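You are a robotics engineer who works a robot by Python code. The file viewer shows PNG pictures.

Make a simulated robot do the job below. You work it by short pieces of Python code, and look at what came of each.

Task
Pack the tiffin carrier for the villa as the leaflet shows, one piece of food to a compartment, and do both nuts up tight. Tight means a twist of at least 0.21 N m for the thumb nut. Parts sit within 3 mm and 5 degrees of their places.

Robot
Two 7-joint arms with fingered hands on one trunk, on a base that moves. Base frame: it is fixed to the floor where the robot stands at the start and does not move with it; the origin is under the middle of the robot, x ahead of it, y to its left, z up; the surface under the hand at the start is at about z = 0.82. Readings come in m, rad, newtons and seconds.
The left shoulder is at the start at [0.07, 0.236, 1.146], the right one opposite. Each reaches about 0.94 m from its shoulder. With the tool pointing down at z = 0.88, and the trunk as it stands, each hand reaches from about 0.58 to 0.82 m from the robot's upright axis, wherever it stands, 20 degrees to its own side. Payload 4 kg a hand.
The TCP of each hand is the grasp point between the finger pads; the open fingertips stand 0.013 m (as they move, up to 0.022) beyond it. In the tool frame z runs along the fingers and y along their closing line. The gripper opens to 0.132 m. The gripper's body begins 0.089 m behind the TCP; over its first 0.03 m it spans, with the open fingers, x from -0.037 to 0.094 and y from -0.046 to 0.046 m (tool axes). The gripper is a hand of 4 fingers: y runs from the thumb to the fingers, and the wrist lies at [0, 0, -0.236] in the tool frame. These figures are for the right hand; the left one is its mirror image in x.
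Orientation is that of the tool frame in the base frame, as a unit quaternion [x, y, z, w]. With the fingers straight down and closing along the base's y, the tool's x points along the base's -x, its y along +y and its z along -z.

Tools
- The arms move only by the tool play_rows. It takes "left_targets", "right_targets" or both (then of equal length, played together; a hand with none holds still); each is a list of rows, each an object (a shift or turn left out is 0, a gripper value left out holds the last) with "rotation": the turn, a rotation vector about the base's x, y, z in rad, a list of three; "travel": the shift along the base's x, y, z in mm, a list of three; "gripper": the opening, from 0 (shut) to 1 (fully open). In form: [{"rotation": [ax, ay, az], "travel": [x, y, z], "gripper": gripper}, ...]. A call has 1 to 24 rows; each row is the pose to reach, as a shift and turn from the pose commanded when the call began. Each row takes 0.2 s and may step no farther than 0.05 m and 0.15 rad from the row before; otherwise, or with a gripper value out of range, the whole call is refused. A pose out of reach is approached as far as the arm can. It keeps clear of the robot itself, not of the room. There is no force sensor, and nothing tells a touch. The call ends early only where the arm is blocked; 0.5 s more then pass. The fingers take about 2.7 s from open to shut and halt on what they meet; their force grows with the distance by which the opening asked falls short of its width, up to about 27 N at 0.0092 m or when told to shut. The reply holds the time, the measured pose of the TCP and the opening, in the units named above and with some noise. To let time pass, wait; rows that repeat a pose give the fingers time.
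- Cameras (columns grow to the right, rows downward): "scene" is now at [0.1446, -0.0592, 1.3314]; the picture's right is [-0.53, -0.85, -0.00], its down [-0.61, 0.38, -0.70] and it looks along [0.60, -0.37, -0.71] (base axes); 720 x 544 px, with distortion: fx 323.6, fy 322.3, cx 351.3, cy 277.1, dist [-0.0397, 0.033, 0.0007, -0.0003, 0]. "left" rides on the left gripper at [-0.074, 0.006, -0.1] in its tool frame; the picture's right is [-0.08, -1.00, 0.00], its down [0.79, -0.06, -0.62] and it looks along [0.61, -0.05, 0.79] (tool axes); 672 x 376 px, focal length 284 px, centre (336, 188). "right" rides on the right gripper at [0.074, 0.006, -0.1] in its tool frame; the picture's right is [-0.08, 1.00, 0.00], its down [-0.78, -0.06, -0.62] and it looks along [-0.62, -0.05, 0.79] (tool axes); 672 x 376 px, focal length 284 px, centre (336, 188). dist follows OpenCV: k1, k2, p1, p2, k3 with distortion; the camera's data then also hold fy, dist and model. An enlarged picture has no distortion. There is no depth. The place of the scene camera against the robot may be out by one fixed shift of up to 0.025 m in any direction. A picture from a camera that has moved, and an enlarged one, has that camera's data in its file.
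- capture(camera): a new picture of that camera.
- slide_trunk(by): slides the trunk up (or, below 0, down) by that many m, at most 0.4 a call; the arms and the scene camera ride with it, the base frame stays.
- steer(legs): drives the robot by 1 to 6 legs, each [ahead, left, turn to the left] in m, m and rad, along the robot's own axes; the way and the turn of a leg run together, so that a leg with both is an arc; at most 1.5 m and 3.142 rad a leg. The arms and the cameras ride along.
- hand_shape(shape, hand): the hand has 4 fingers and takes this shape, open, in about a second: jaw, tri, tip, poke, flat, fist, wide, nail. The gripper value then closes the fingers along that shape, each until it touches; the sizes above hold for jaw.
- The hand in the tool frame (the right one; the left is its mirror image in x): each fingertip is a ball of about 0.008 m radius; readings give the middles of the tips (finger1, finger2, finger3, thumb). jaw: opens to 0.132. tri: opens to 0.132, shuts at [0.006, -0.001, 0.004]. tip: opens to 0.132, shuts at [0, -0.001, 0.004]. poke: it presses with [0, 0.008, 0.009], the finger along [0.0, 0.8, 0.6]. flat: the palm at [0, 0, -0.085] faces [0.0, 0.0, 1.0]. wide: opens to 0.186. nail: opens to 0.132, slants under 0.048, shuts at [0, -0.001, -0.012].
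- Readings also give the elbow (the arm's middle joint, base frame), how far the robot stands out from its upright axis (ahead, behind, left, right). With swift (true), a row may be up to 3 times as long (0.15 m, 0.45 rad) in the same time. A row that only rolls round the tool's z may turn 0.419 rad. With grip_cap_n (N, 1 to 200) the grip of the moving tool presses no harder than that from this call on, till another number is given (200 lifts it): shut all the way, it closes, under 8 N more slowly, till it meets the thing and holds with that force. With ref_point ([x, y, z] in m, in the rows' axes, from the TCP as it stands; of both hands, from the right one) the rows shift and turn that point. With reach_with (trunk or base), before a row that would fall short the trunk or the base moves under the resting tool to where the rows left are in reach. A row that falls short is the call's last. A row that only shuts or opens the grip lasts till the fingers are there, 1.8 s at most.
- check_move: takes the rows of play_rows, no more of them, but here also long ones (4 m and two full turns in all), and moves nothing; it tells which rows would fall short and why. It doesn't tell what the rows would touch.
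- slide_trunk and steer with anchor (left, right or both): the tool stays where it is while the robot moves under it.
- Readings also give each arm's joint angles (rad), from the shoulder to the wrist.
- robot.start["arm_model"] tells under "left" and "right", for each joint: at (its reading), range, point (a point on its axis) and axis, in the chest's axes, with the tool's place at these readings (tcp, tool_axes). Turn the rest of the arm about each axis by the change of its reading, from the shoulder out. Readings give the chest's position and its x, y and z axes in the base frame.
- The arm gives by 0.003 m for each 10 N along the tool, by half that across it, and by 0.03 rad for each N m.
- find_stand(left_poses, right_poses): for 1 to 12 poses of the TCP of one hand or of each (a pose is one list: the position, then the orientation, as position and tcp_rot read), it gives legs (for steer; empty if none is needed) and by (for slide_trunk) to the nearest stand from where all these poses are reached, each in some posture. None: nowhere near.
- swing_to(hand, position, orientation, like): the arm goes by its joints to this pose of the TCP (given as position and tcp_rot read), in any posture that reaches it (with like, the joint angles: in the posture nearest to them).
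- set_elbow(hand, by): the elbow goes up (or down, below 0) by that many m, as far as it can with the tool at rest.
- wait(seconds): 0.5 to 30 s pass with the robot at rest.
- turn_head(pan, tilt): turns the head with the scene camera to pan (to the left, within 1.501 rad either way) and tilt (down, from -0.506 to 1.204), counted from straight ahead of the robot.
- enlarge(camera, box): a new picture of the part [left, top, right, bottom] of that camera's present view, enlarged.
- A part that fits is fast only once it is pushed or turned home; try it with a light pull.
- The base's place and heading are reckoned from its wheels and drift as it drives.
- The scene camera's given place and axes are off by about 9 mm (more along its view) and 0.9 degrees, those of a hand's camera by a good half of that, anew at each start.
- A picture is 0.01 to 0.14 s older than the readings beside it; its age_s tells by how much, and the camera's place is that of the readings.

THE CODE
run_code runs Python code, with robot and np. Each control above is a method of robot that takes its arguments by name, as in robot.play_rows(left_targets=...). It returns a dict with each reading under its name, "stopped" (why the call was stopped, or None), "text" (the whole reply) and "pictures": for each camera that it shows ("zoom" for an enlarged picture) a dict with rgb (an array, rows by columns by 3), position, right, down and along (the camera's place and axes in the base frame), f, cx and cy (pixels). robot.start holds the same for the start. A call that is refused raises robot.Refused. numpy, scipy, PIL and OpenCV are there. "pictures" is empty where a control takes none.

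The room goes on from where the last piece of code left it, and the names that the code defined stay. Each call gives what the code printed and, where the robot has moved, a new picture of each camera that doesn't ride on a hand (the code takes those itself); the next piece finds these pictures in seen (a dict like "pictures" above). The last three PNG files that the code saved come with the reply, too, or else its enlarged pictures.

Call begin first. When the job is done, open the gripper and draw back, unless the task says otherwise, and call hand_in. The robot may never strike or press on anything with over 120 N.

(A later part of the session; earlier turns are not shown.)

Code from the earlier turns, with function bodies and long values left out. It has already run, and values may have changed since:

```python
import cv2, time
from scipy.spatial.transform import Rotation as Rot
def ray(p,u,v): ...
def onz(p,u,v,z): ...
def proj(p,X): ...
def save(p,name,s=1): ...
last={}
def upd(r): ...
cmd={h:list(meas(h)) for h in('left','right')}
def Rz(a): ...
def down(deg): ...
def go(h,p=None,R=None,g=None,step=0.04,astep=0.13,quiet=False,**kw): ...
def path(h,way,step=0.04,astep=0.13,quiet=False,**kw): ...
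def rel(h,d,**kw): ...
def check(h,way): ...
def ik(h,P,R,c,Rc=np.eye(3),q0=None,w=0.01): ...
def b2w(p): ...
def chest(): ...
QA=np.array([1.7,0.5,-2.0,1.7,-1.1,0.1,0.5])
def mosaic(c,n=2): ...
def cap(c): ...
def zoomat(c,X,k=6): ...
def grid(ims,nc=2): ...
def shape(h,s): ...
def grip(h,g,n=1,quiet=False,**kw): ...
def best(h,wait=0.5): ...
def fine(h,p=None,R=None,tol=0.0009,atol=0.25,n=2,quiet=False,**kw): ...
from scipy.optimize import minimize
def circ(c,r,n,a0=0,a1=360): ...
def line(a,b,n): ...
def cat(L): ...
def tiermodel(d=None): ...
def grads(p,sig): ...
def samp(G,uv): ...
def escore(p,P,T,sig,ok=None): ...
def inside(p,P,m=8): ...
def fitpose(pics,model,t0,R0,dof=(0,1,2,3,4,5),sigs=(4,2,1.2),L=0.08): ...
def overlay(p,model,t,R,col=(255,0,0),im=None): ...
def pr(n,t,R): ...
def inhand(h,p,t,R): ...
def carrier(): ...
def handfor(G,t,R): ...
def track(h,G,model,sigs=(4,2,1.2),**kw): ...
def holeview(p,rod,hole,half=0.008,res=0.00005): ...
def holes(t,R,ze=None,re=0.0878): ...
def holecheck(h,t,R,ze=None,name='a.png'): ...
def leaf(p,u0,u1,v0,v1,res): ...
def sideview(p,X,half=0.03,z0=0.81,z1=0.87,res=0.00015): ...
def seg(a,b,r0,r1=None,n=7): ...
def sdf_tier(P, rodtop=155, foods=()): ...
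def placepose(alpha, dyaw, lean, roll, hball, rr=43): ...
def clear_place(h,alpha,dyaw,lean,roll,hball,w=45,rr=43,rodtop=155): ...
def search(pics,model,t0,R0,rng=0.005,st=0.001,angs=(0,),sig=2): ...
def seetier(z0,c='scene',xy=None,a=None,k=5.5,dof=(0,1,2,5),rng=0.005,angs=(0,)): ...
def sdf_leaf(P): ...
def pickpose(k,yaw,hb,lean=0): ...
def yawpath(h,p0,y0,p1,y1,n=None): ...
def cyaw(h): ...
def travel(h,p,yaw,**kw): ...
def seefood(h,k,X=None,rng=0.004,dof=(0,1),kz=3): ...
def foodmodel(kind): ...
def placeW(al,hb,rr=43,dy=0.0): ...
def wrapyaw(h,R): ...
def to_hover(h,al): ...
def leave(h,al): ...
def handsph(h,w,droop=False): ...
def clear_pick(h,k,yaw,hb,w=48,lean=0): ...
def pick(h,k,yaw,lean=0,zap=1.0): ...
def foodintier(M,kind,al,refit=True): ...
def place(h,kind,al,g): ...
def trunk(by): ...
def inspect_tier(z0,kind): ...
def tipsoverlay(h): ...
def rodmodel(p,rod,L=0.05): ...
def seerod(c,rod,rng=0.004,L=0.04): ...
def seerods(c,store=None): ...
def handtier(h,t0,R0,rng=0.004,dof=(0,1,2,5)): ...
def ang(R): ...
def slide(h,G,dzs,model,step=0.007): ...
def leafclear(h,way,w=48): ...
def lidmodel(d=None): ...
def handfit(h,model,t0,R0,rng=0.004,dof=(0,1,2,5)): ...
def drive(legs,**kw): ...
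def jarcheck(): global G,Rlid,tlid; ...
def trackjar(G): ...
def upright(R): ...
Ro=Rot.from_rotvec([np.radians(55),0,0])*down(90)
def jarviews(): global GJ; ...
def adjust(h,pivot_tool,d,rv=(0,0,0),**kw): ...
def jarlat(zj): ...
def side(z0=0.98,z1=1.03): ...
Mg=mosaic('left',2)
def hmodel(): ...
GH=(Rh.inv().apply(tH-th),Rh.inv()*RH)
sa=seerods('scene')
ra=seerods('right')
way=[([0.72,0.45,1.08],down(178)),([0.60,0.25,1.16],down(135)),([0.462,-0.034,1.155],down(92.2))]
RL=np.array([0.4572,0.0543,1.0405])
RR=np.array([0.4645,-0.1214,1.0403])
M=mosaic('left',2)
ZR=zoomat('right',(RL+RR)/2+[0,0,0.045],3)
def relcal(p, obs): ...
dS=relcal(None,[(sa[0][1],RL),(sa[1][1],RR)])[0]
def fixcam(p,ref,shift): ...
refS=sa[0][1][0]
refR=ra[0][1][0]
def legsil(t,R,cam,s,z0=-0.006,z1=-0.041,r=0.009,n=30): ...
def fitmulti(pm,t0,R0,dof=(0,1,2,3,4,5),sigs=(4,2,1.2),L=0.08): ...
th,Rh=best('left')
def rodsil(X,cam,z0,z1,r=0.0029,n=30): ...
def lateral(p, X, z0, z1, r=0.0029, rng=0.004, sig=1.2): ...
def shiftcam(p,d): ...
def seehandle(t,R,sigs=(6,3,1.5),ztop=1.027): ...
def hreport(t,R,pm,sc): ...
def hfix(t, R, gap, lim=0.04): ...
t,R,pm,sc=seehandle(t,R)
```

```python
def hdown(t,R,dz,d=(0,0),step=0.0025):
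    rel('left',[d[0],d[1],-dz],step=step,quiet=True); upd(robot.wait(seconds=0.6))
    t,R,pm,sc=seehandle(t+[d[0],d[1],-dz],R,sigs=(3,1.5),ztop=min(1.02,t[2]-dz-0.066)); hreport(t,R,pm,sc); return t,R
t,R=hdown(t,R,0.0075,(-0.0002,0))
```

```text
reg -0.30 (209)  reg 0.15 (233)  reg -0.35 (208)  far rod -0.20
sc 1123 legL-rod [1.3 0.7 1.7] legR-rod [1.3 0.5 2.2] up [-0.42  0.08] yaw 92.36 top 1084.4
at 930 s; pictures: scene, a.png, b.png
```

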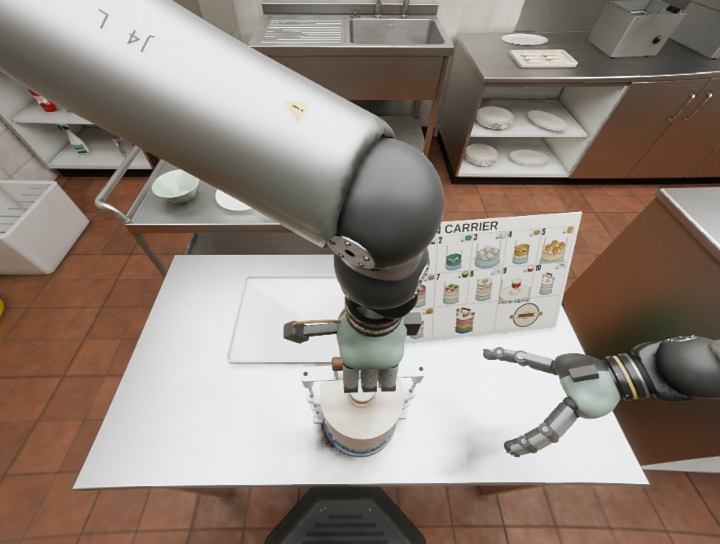

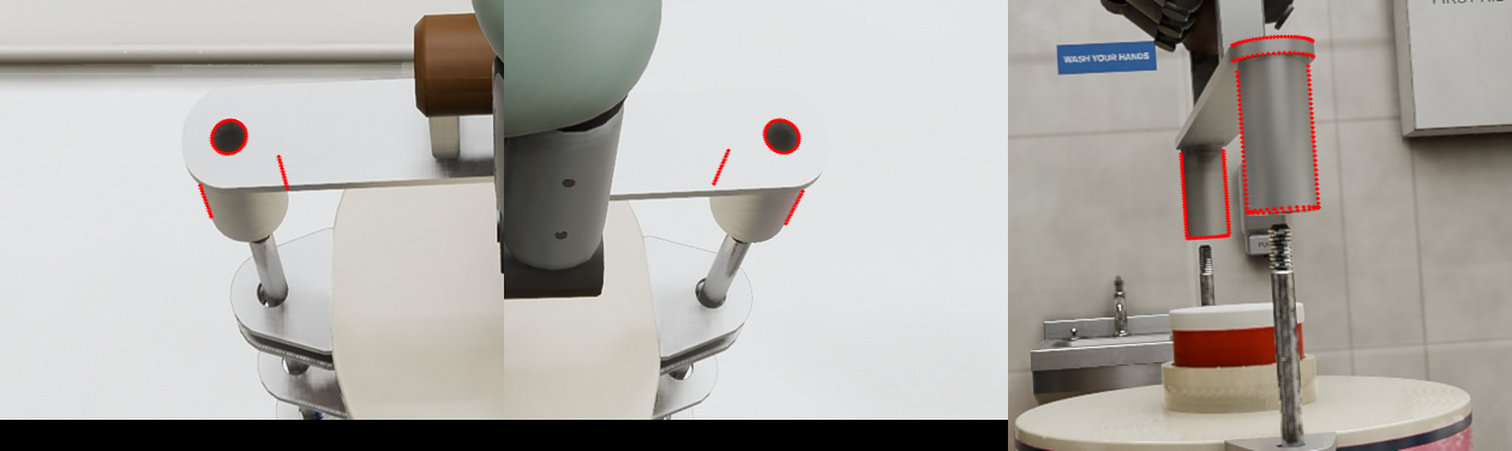

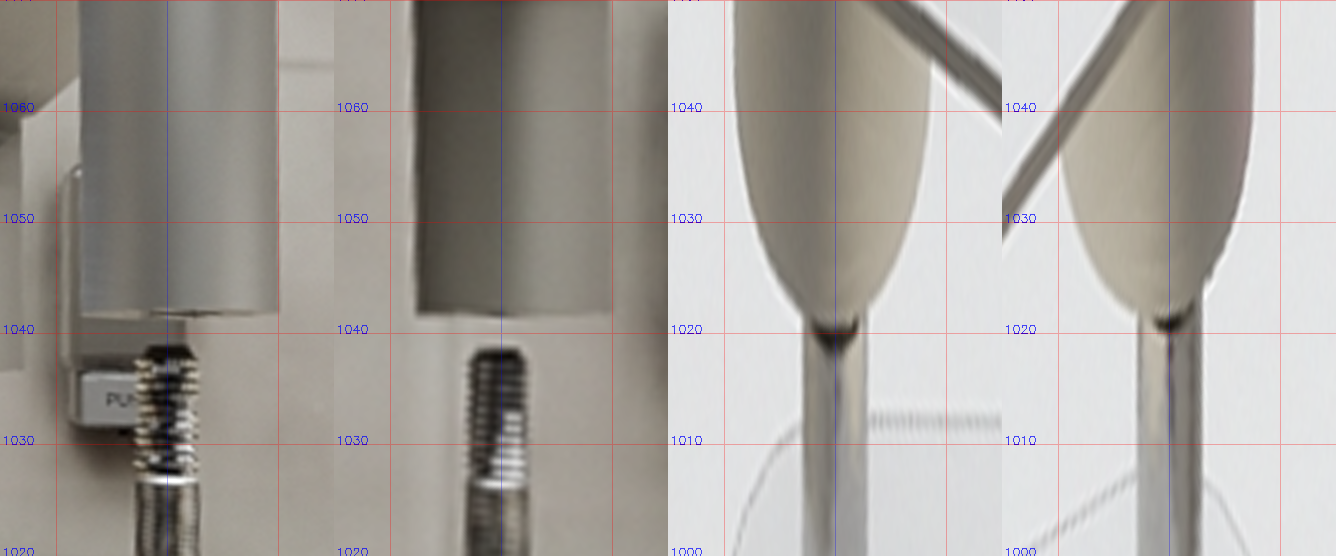

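```python
t,R=hdown(t,R,0.0012,(-0.0014,-0.0006))
```

```text
reg -0.35 (202)  reg 0.20 (233)  reg -0.40 (204)  far rod -0.20
sc 1160 legL-rod [-0.4  0.5  0.5] legR-rod [-0.4  0.3  1.1] up [-0.35  0.11] yaw 92.37 top 1083.2
at 931 s; pictures: scene, a.png, b.png
```

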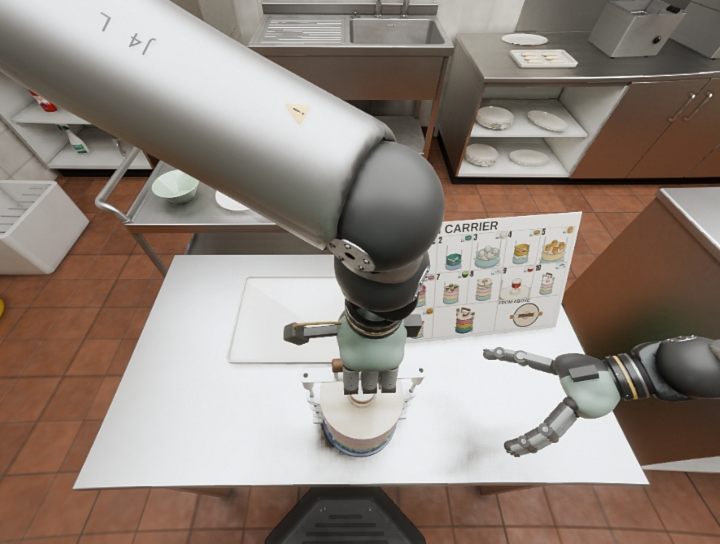

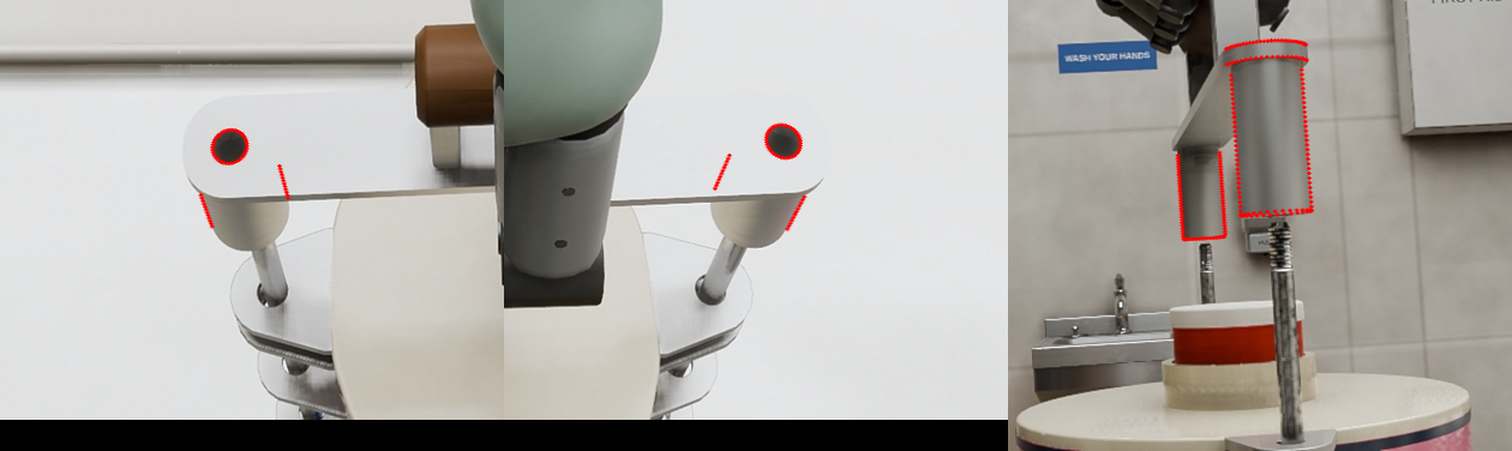

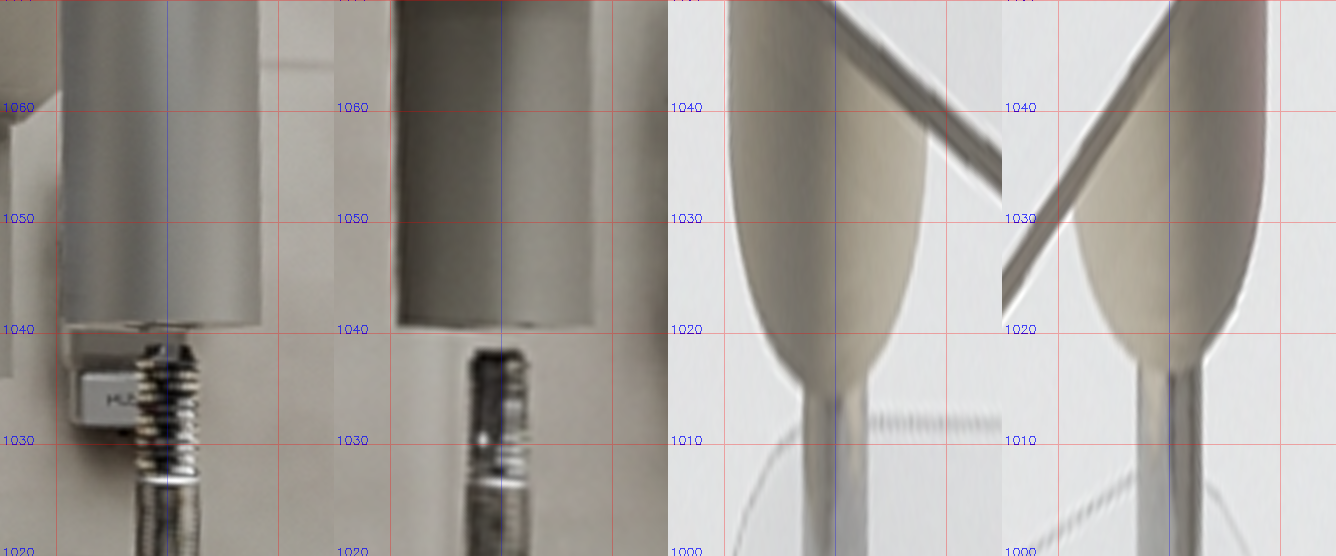

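```python
t,R=hdown(t,R,0.005,(0.0001,-0.0003),step=0.0015); print(last['left_grip_width'])
```

```text
reg -0.30 (196)  reg 0.15 (230)  reg -0.35 (194)  far rod -0.15
sc 1172 legL-rod [-0.4 -0.2 -4.3] legR-rod [-0.5 -0.3 -3.7] up [-0.27  0.1 ] yaw 92.37 top 1078.4
0.015
at 932 s; pictures: scene, a.png, b.png
```

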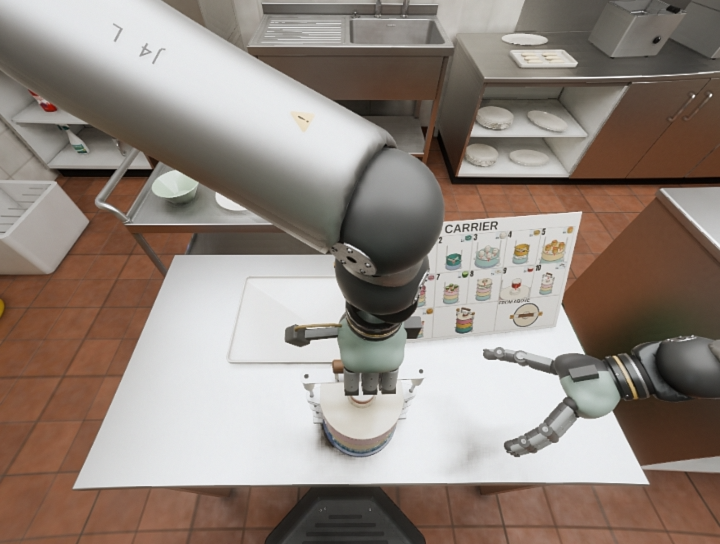

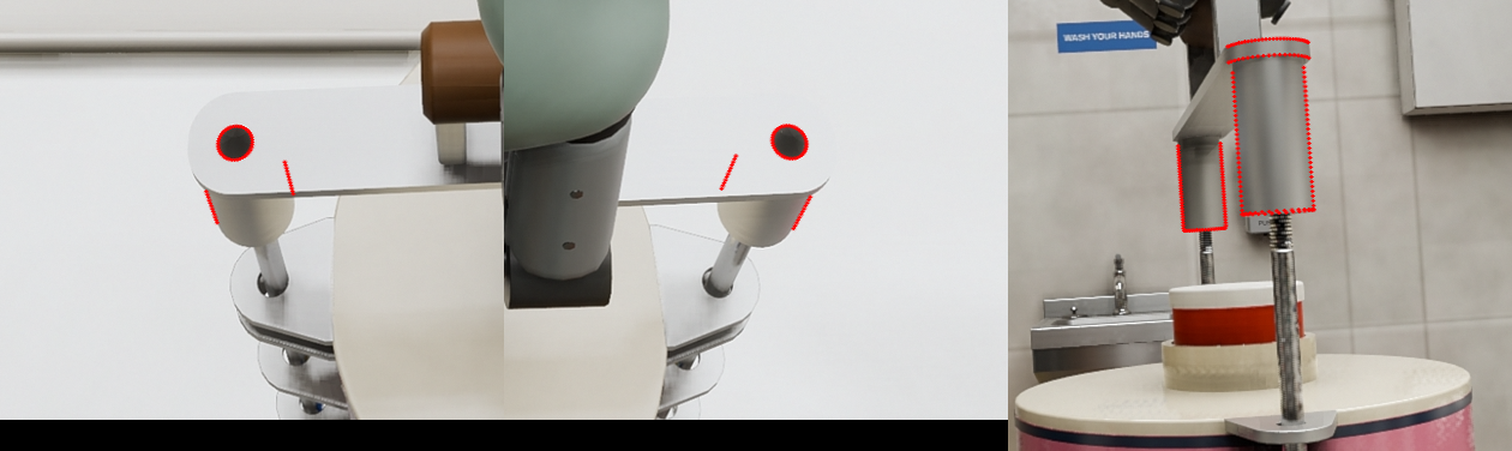

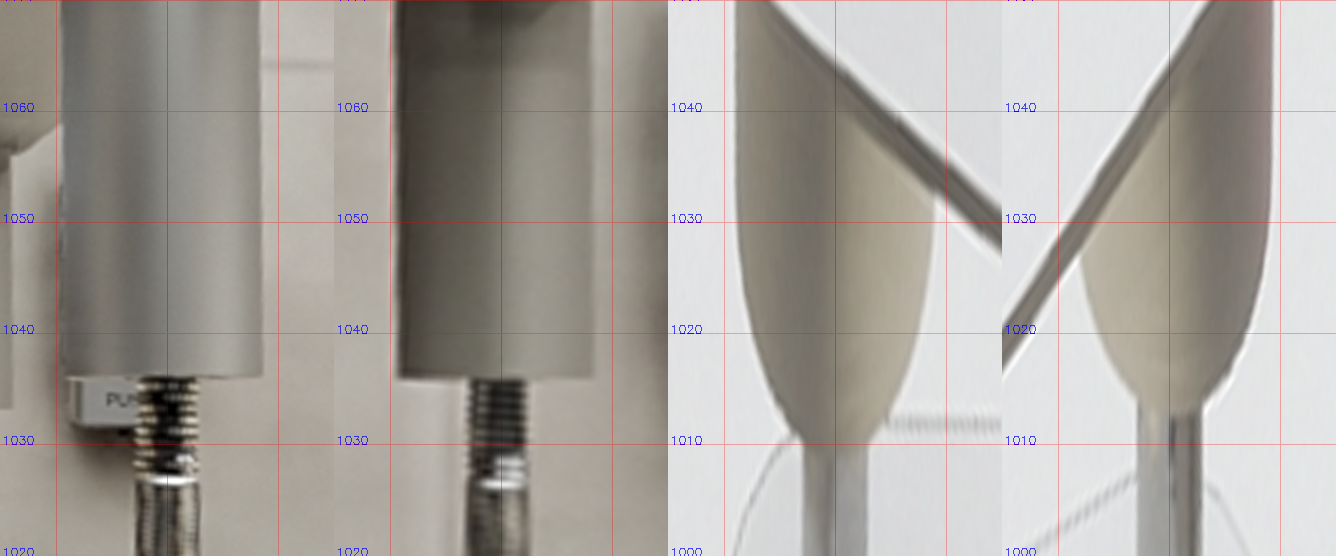

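```python
def seehandle2(t,R,sigs=(3,1.5)):
    hl=t+R.apply([-0.088,0,0]); hr=t+R.apply([0.088,0,0])
    S1=zoomat('scene',hl+[0,0,-0.04],6); S2=zoomat('scene',hr+[0,0,-0.04],6); Z=zoomat('right',hr+[-0.005,0,-0.03],3)
    m1=cat([circ([-0.088,0,0],0.00365,40)]); m2=cat([circ([0.088,0,0],0.00365,40)])
    mz=cat(legsil(t,R,Z['position'],1)+legsil(t,R,Z['position'],-1,-0.006,-0.02)+[circ([0.087,0,0],0.011,30,-70,70),circ([0.087,0,-0.004],0.011,20,-70,70),circ([0.088,0,-0.042],0.009,30,-80,80)])
    Z=shiftcam(Z,np.array([0.00035,0,0]))
    pm=[(S1,m1),(S2,m2),(Z,mz)]
    t,R,sc=fitmulti(pm,t,R,sigs=sigs); return t,R,pm,sc
for dz in (0.008,0.012,0.012,0.012):
    e=(t-(RL+RR)/2)[:2]; d=-np.clip(e,-0.001,0.001)*0.7
    rel('left',[d[0],d[1],-dz],step=0.003,quiet=True); upd(robot.wait(seconds=0.5)); z0=t[2]
    t,R,pm,sc=seehandle2(t+[d[0],d[1],-dz],R); hreport(t,R,pm,sc); print('   moved %.1f of %.1f'%((z0-t[2])*1000,dz*1000),last['left_grip_width'])
    if z0-t[2]<dz-0.0018: break
```

```text
sc 913 legL-rod [  0.1  -0.3 -11.1] legR-rod [  0.4  -0.5 -12.2] up [-0.75 -0.46] yaw 92.47 top 1070.7
   moved 7.7 of 8.0 0.015
sc 1023 legL-rod [ -0.5  -0.4 -24.2] legR-rod [ -0.2  -0.5 -24.3] up [-0.57 -0.12] yaw 92.48 top 1058.2
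   moved 12.6 of 12.0 0.0151
sc 906 legL-rod [  0.5   0.2 -35.4] legR-rod [  0.9   0.  -35.8] up [ 0.03 -0.19] yaw 92.51 top 1046.8
   moved 11.4 of 12.0 0.0151
sc 939 legL-rod [ -0.5   0.5 -47.7] legR-rod [ -0.    0.4 -47.5] up [-0.32 -0.01] yaw 92.52 top 1034.8
   moved 12.0 of 12.0 0.0151
at 939 s; pictures: scene, a.png, b.png
```

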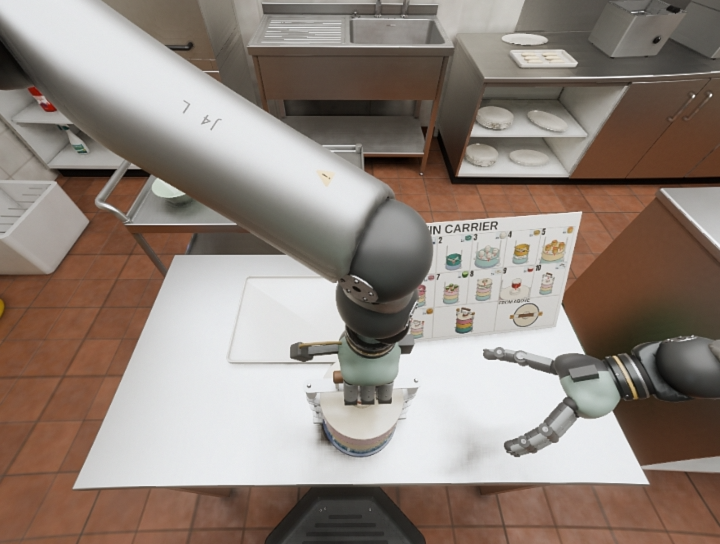

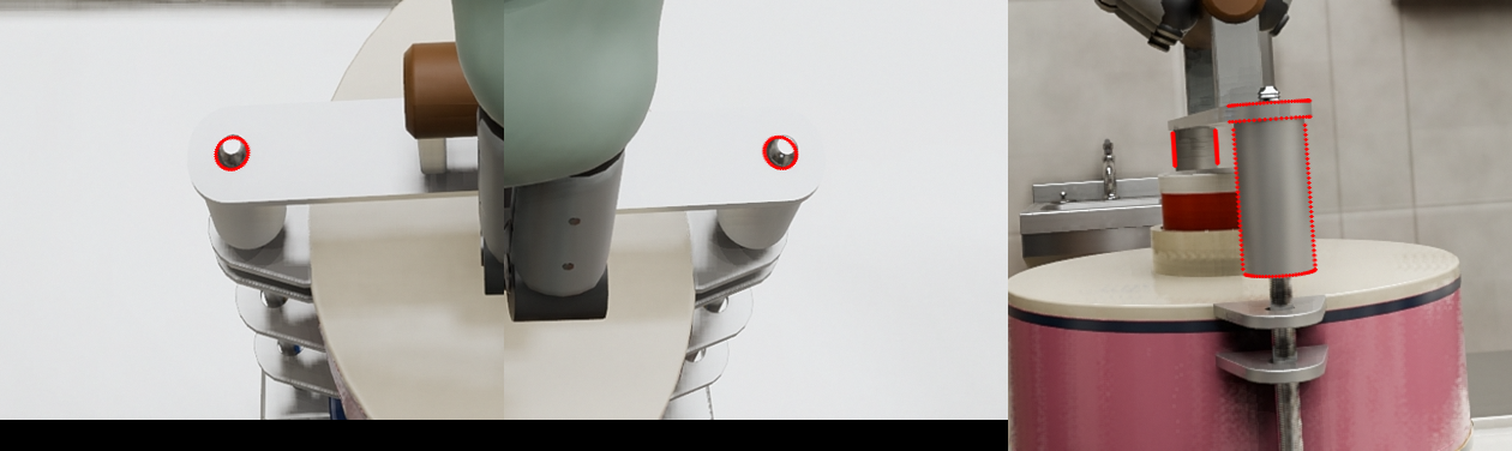

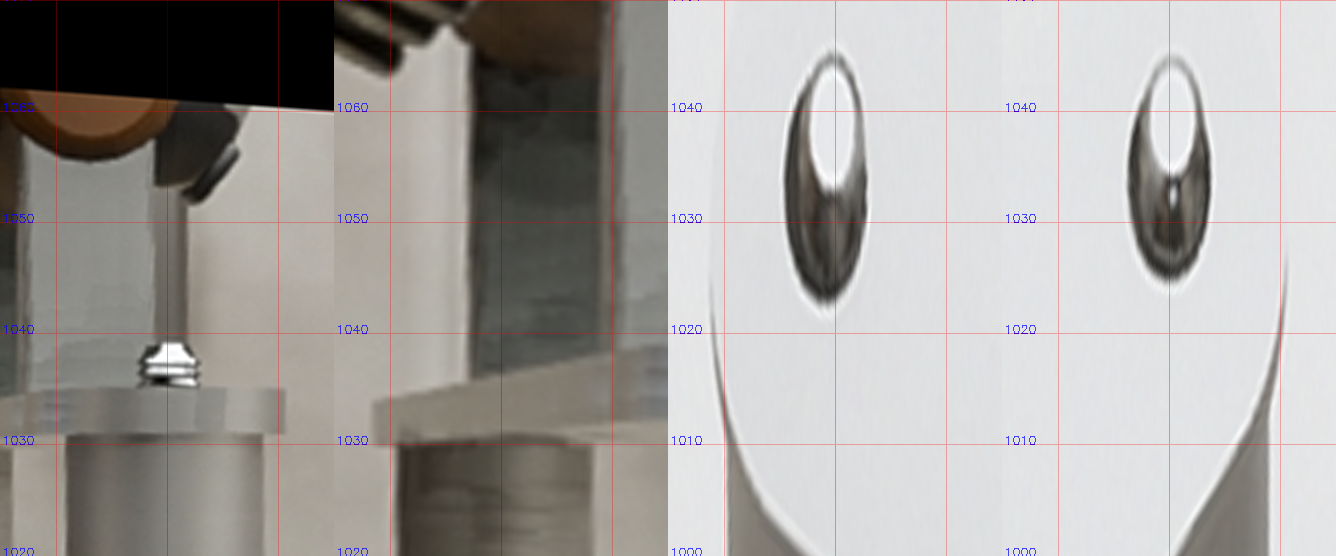

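```python
for dz in (0.006,0.0025,0.0015):
    rel('left',[0,-0.0001,-dz],step=0.002,quiet=True); upd(robot.wait(seconds=0.5)); z0=t[2]
    t,R,pm,sc=seehandle2(t+[0,0,-dz*0.6],R); hreport(t,R,pm,sc); print('   moved %.1f of %.1f'%((z0-t[2])*1000,dz*1000),last['left_grip_width'])
    if z0-t[2]<dz-0.0012: break
Z=zoomat('right',RR+[0,0,-0.035],4); save(sideview(Z,RR,0.03,0.965,1.045,0.0001),'c.png')
```

```text
sc 798 legL-rod [ -0.6   0.1 -53.6] legR-rod [ -0.1   0.  -53.3] up [-0.66  0.02] yaw 92.51 top 1029.0
   moved 5.8 of 6.0 0.0151
sc 826 legL-rod [ -0.5   0.7 -55.7] legR-rod [  0.2   0.6 -56.2] up [-0.23 -0.24] yaw 92.59 top 1026.4
   moved 2.5 of 2.5 0.0151
sc 778 legL-rod [ -0.2   1.1 -55.5] legR-rod [  0.2   0.9 -56.5] up [-0.28 -0.41] yaw 92.53 top 1026.4
   moved 0.0 of 1.5 0.0158
at 943 s; pictures: scene, a.png, b.png, c.png
```

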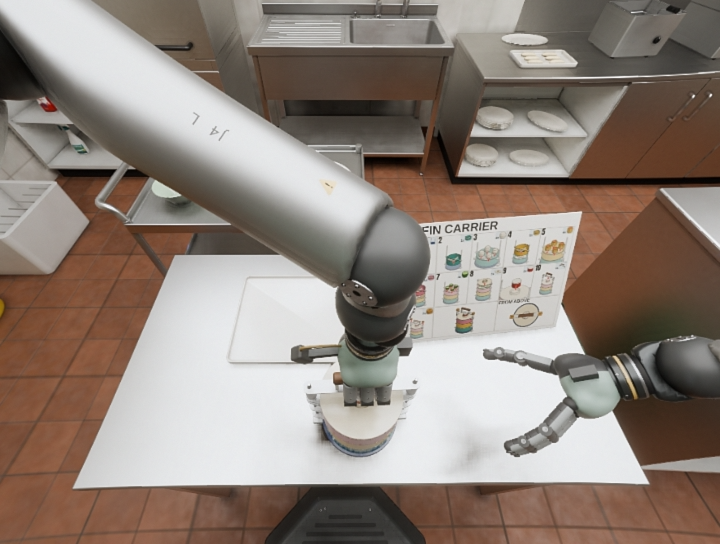

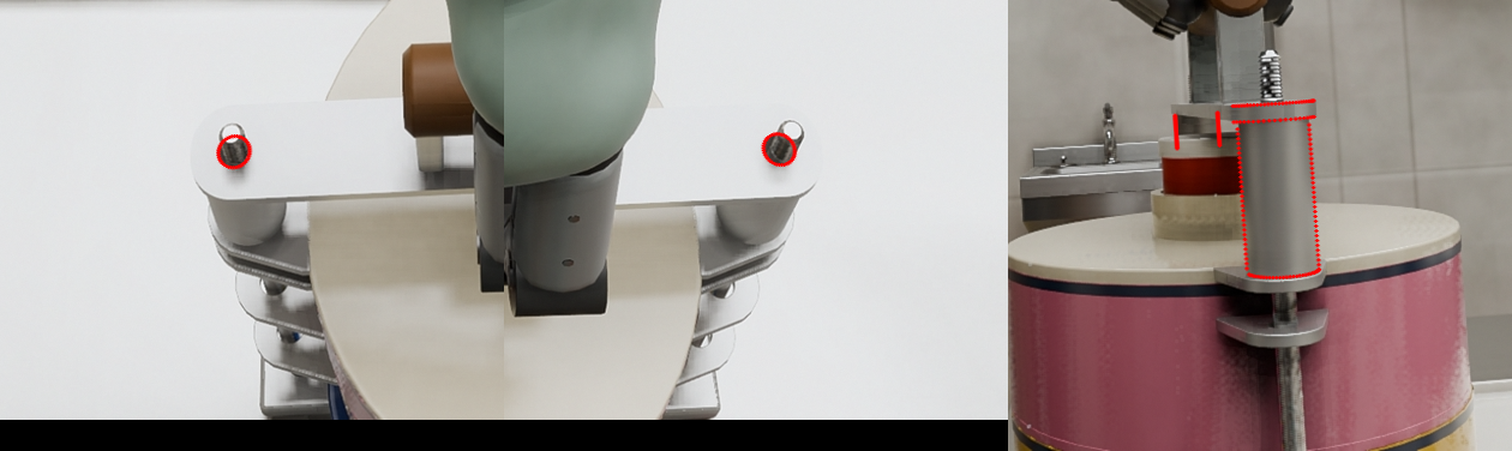

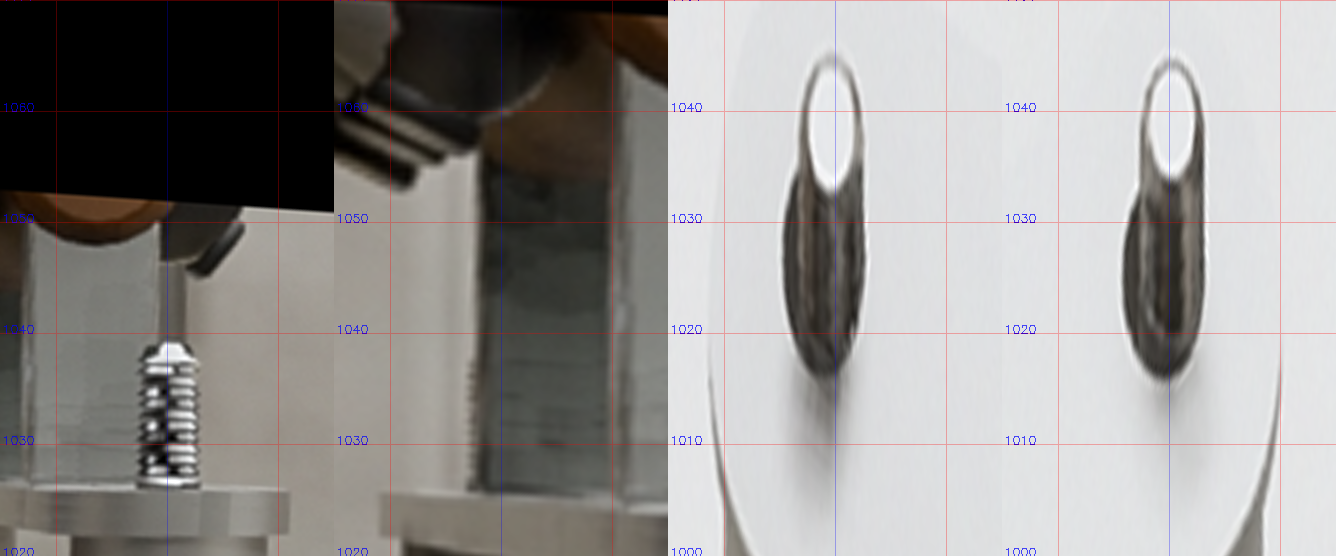

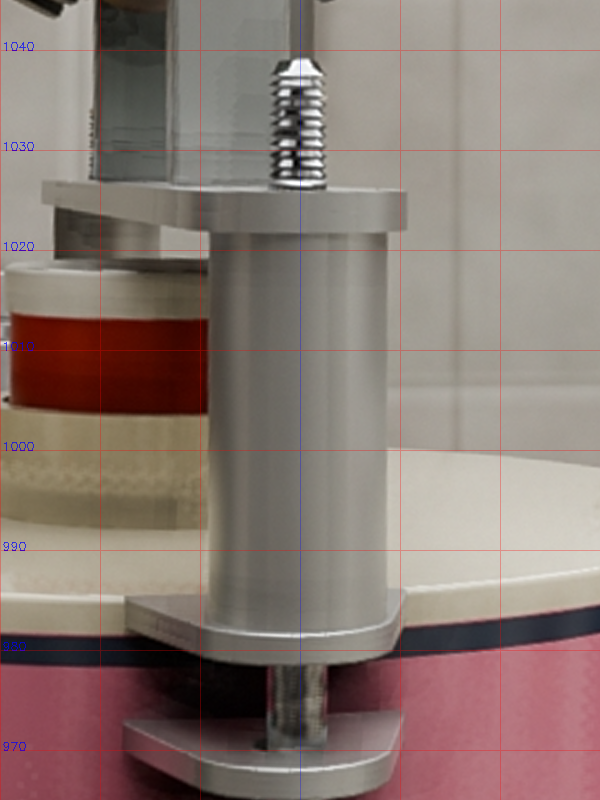

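```python
rel('left',[0,-0.0005,0.0005],quiet=True)
grip('left',0.2,1); grip('left',0.4,1)
rel('left',[0,0,0.075],step=0.015,quiet=True); upd(robot.wait(seconds=0.5))
save(mosaic('left',2),'a.png')
Z=zoomat('right',RR+[0,0,-0.0],3); save(sideview(Z,RR,0.04,0.98,1.08,0.00013),'b.png')
```

```text
left g 0.2 w 0.0263 [[-0.0232, 0.0208, 0.0049], [-0.0001, 0.0208, 0.0045], [0.0225, 0.0217, 0.0049], [0.0002, -0.0229, 0.0043]]
left g 0.4 w 0.0519 [[-0.0226, 0.0339, 0.0056], [-0.0001, 0.035, 0.0051], [0.0228, 0.0341, 0.0048], [0.0002, -0.0347, 0.0036]]
at 948 s; pictures: scene, a.png, b.png
```

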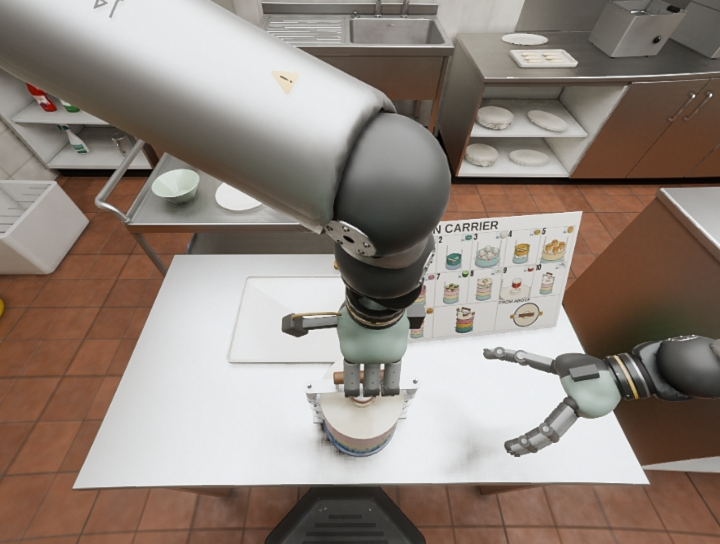

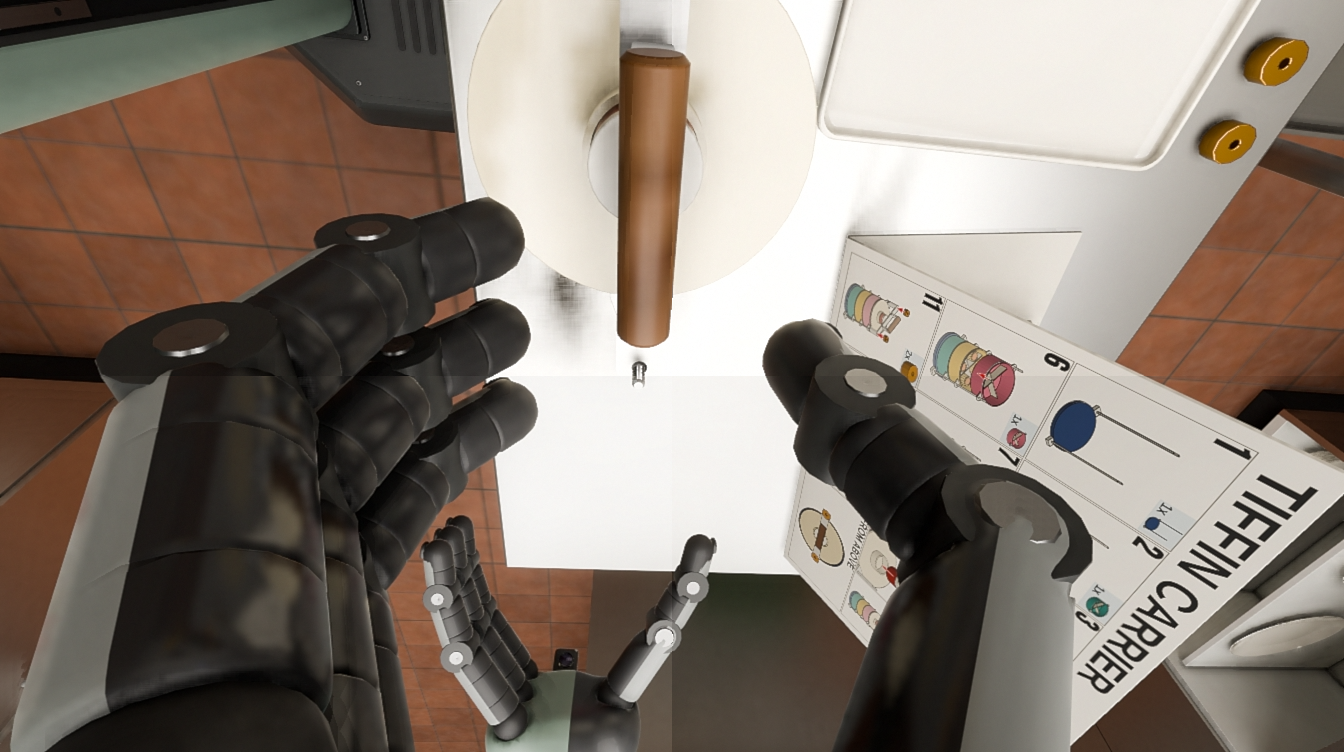

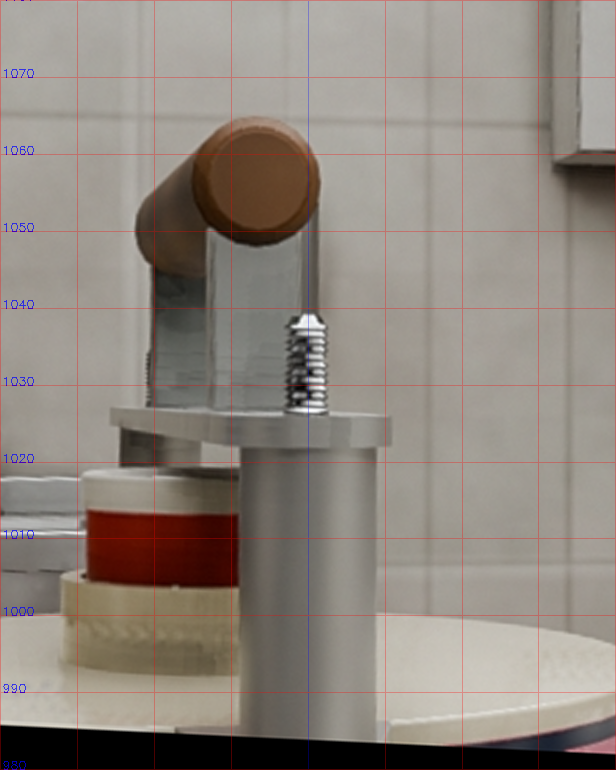

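```python
go('left',[0.46,-0.05,1.135],down(92),quiet=True)
ims=[];tops=[]
for sh in('jaw','tip','tri'):
    shape('left',sh); grip('left',0.16,2,grip_cap_n=200); upd(robot.wait(seconds=0.5))
    th,Rh=best('left',0); Z=zoomat('right',th+[0,0,0.04],2.2)
    ims.append(sideview(Z,th,0.11,th[2]-0.03,th[2]+0.11,0.0003)); tops.append(cap('left')); print(th)
save(grid(ims,2),'a.png'); save(grid(tops,2),'b.png')
```

```text
left jaw 0.0882 [[-0.0226, 0.0541, 0.0066], [-0.0008, 0.0541, 0.0058], [0.0237, 0.0537, 0.0054], [-0.0006, -0.0553, 0.0044]]
left g 0.16 w 0.0221 [[-0.0225, 0.0172, 0.0051], [-0.0001, 0.0179, 0.0055], [0.0226, 0.0177, 0.0049], [0.0, -0.02, 0.0027]]
[ 0.4607 -0.0502  1.1337]
left tip 0.1249 [[-0.024, 0.1004, -0.01], [-0.0005, 0.0725, 0.0059], [0.0234, 0.098, -0.008], [0.0005, -0.0716, 0.005]]
left g 0.16 w 0.0198 [[-0.0227, 0.1003, -0.0104], [-0.0005, 0.0186, 0.0062], [0.0235, 0.1006, -0.0099], [-0.0001, -0.0205, 0.0037]]
[ 0.4607 -0.0502  1.1337]
left tri 0.1314 [[-0.0231, 0.0741, 0.0067], [-0.0004, 0.0715, 0.0059], [0.0229, 0.1016, -0.0111], [0.0002, -0.072, 0.0044]]
left g 0.16 w 0.022 [[-0.0232, 0.0187, 0.005], [0.0002, 0.0194, 0.0054], [0.0226, 0.1022, -0.0111], [0.0006, -0.0209, 0.0027]]
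[ 0.4607 -0.0502  1.1337]
at 962 s; pictures: scene, a.png, b.png
```

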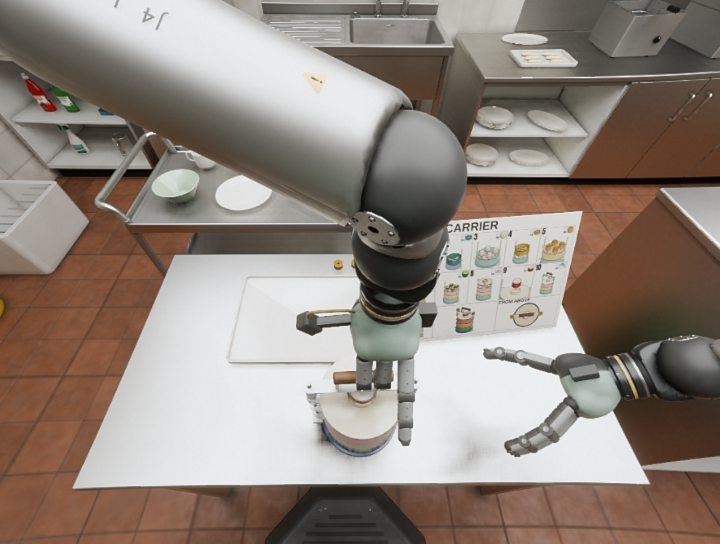

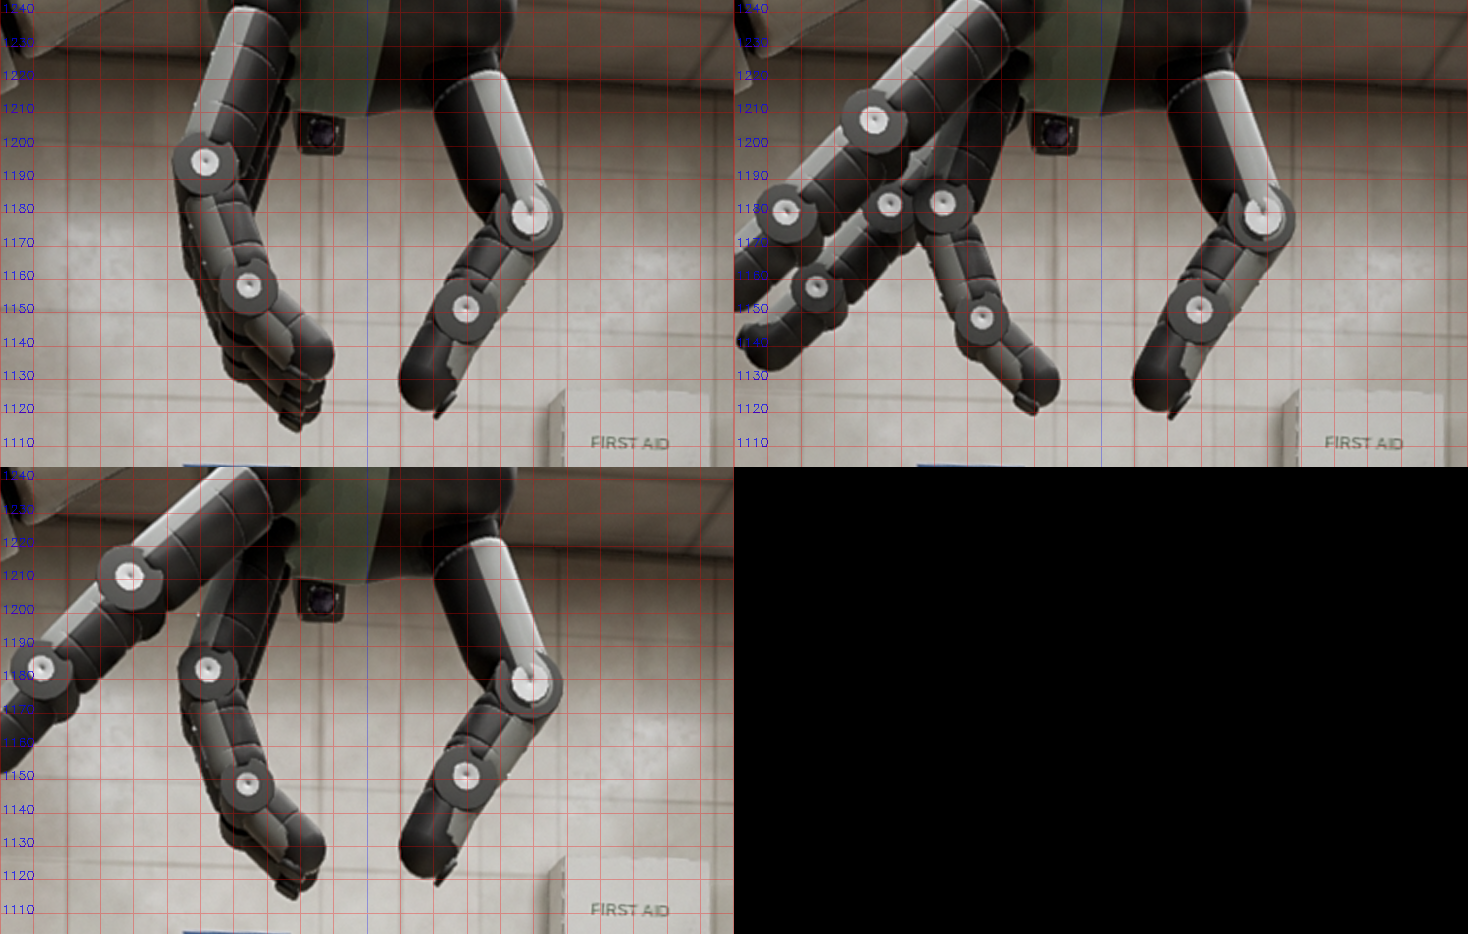

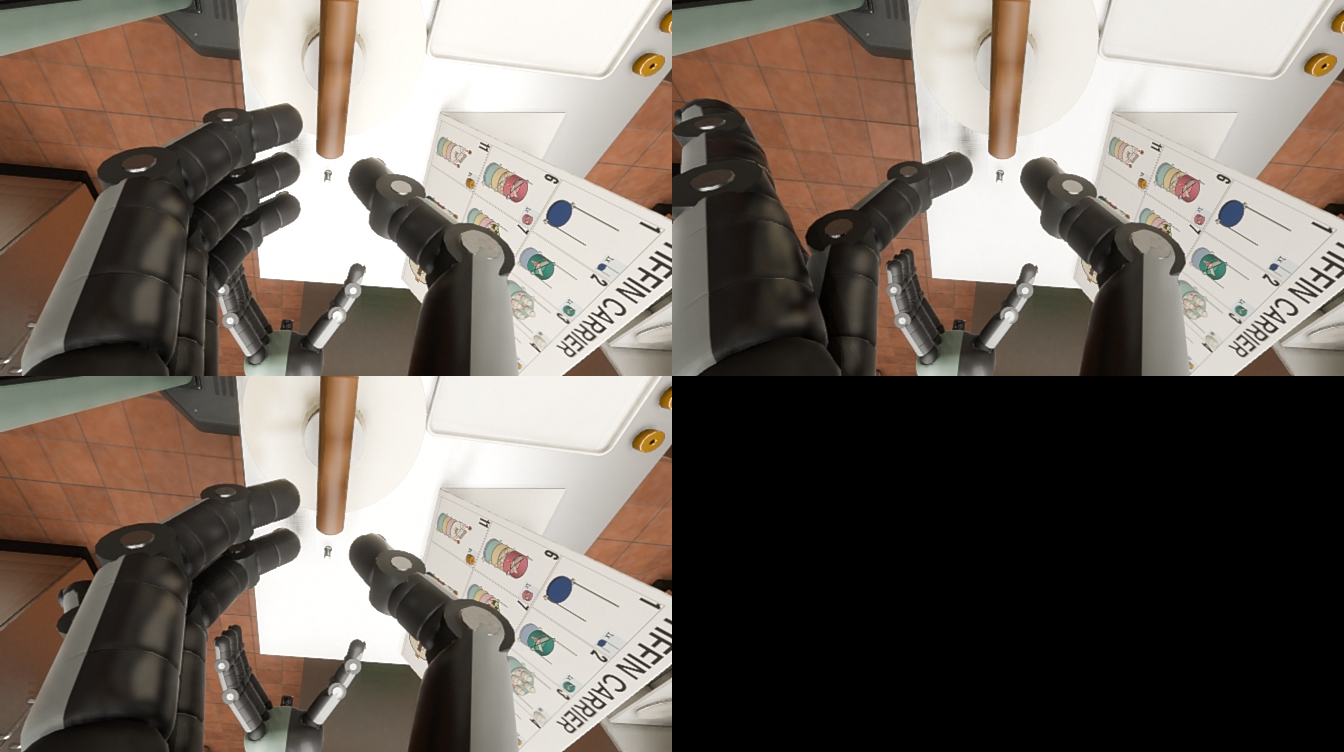

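```python
shape('left','jaw'); grip('left',0.35,1)
travel('left',[0.60,0.16,1.13],150,quiet=True)
s=cap('scene'); print('counter corner',onz(s,660,189,0.9),onz(s,720,290,0.9),'table corners',onz(s,647,484,0.819),onz(s,75,488,0.819))
NL=np.array([0.882,0.022,0.832]); NR=np.array([0.885,-0.030,0.832])
for rx,ry,cz in((0.22,-0.08,1.32),(0.22,-0.08,1.28),(0.24,0,1.28),(0.2,-0.1,1.29),(0.2,-0.05,1.28)):
    o=[]
    for yaw in(100,140,180):
        q,e,m=ik('left',NR,down(yaw),np.array([rx,ry,cz]),q0=QA,w=0.03); o.append((yaw,round(e,3),round(m,2),round(q[3],2)))
    print(rx,ry,cz,o)
print([l for l in robot.wait(seconds=0.5)['text'].split('\n')])
```

```text
left jaw 0.1319 [[-0.0228, 0.0696, 0.0065], [0.0005, 0.0725, 0.0063], [0.0229, 0.0746, 0.0049], [-0.0006, -0.0711, 0.0049]]
left g 0.35 w 0.0467 [[-0.0235, 0.0308, 0.0048], [-0.0002, 0.031, 0.0041], [0.0224, 0.0309, 0.0052], [-0.0002, -0.0329, 0.0035]]
counter corner [ 1.1481 -1.0366  0.9   ] [ 0.7415 -0.9401  0.9   ] table corners [ 0.3364 -0.5901  0.819 ] [0.334  0.5169 0.819 ]
0.22 -0.08 1.32 [(100, np.float64(0.004), np.float64(0.06), np.float64(0.48)), (140, np.float64(0.004), np.float64(0.06), np.float64(0.48)), (180, np.float64(0.004), np.float64(0.06), np.float64(0.48))]
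0.22 -0.08 1.28 [(100, np.float64(0.003), np.float64(0.23), np.float64(0.56)), (140, np.float64(0.003), np.float64(0.23), np.float64(0.56)), (180, np.float64(0.003), np.float64(0.23), np.float64(0.56))]
0.24 0 1.28 [(100, np.float64(0.004), np.float64(0.05), np.float64(0.53)), (140, np.float64(0.004), np.float64(0.05), np.float64(0.53)), (180, np.float64(0.004), np.float64(0.05), np.float64(0.53))]
0.2 -0.1 1.29 [(100, np.float64(0.006), np.float64(0.0), np.float64(0.45)), (140, np.float64(0.006), np.float64(0.0), np.float64(0.45)), (180, np.float64(0.006), np.float64(0.0), np.float64(0.45))]
0.2 -0.05 1.28 [(100, np.float64(0.072), np.float64(0.0), np.float64(0.38)), (140, np.float64(0.072), np.float64(0.0), np.float64(0.38)), (180, np.float64(0.071), np.float64(0.0), np.float64(0.38))]
['time: 968.5', 'left_position: [0.6135, -0.2573, 1.1304]', 'left_tcp_rot: [0.921, -0.389, -0.001, 0.001]', 'left_grip_width: 0.0467', 'left_shape: jaw', 'left_fingertips: [[-0.0235, 0.0308, 0.0048], [-0.0002, 0.031, 0.0041], [0.0224, 0.0309, 0.0052], [-0.0002, -0.0329, 0.0035]]', 'left_joint angles: [2.046, 0.592, -2.03, 1.993, -1.243, 0.281, 0.829]', 'left_elbow: [0.5482, 0.0174, 1.5222]', 'right_position: [0.3446, -0.6216, 1.0296]', 'right_tcp_rot: [-0.536, 0.707, 0.28, 0.367]', 'right_grip_width: 0.1316', 'right_shape: jaw', 'right_fingertips: [[0.0229, 0.0744, 0.0049], [-0.0002, 0.0742, 0.0052], [-0.0231, 0.074, 0.0059], [0.0002, -0.0761, 0.0028]]', 'right_joint angles: [1.751, 1.642, -2.311, 2.098, -0.693, 0.602, -1.11]', 'right_elbow: [0.0203, -0.8673, 1.3751]', 'trunk travel left (down, up): [-0.873, 0.067]', 'robot x, y, heading: [0.107, -0.2855, -0.27]', 'stands out: [0.528, 0.288, 0.482, 0.655]', 'chest position: [0.1093, -0.2861, 1.3944]', 'chest axes: [[0.9635, -0.2678, -0.0027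], [0.2678, 0.9635, 0.0009], [0.0024, -0.0015, 1.0]]', 'head pan, tilt: [0.0, 0.901]']
at 968 s; pictures: scene
```

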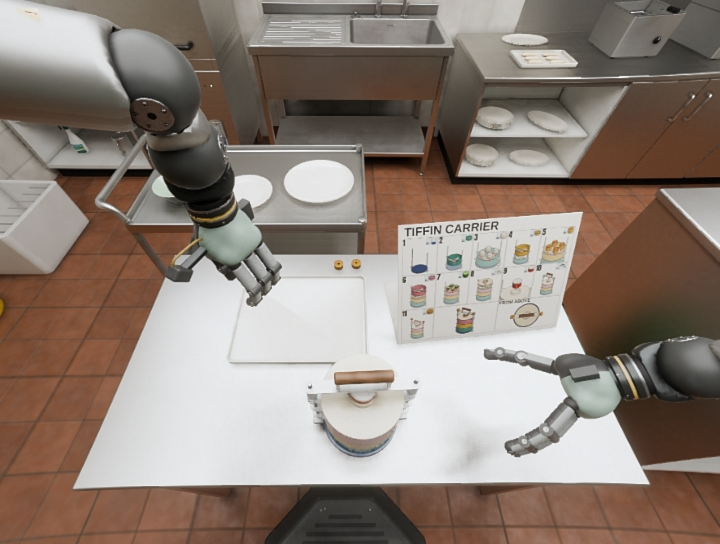

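```python
way=[([0.44,-0.34,1.05],Ro),([0.46,-0.42,1.07],down(70)),([0.46,-0.5,1.08],down(30))]
print(check('right',way)); path('right',way,quiet=True)
go('left',[0.62,0.24,1.16],down(120),quiet=True)
drive([[0.115,-0.08,0]])
r=upd(robot.slide_trunk(by=-0.09)); upd(robot.wait(seconds=0.5))
for h in('left','right'): cmd[h]=list(best(h,0))
print(chest()[0],cmd['left'][0],cmd['right'][0],b2w(last['right_elbow']),b2w(last['left_elbow']))
print(check('left',[([0.86,0.0,0.93],down(95)),([0.885,-0.03,0.83],down(95))]))
```

```text
every row is in reach
right fingertips at the last pose, as now bent (base frame): [[0.262, -0.793, 1.075], [0.284, -0.787, 1.075], [0.306, -0.782, 1.075], [0.322, -0.933, 1.077]]
drive None [0.1957, -0.3946, -0.27] []
  chest [ 0.2377 -0.0808  1.3927] left [0.7364 0.158  1.1591] right [ 0.5746 -0.582   1.0783]
[ 0.2347 -0.0793  1.3046] [0.7358 0.1573 1.0695] [ 0.5727 -0.5828  0.9884] [ 0.3177 -0.6436  1.4133] [0.5414 0.3662 1.4504]
every row is in reach
left fingertips at the last pose, as now bent (base frame): [[0.812, -0.492, 0.825], [0.808, -0.514, 0.825], [0.804, -0.537, 0.825], [0.871, -0.526, 0.826]]
at 981 s; pictures: scene
```

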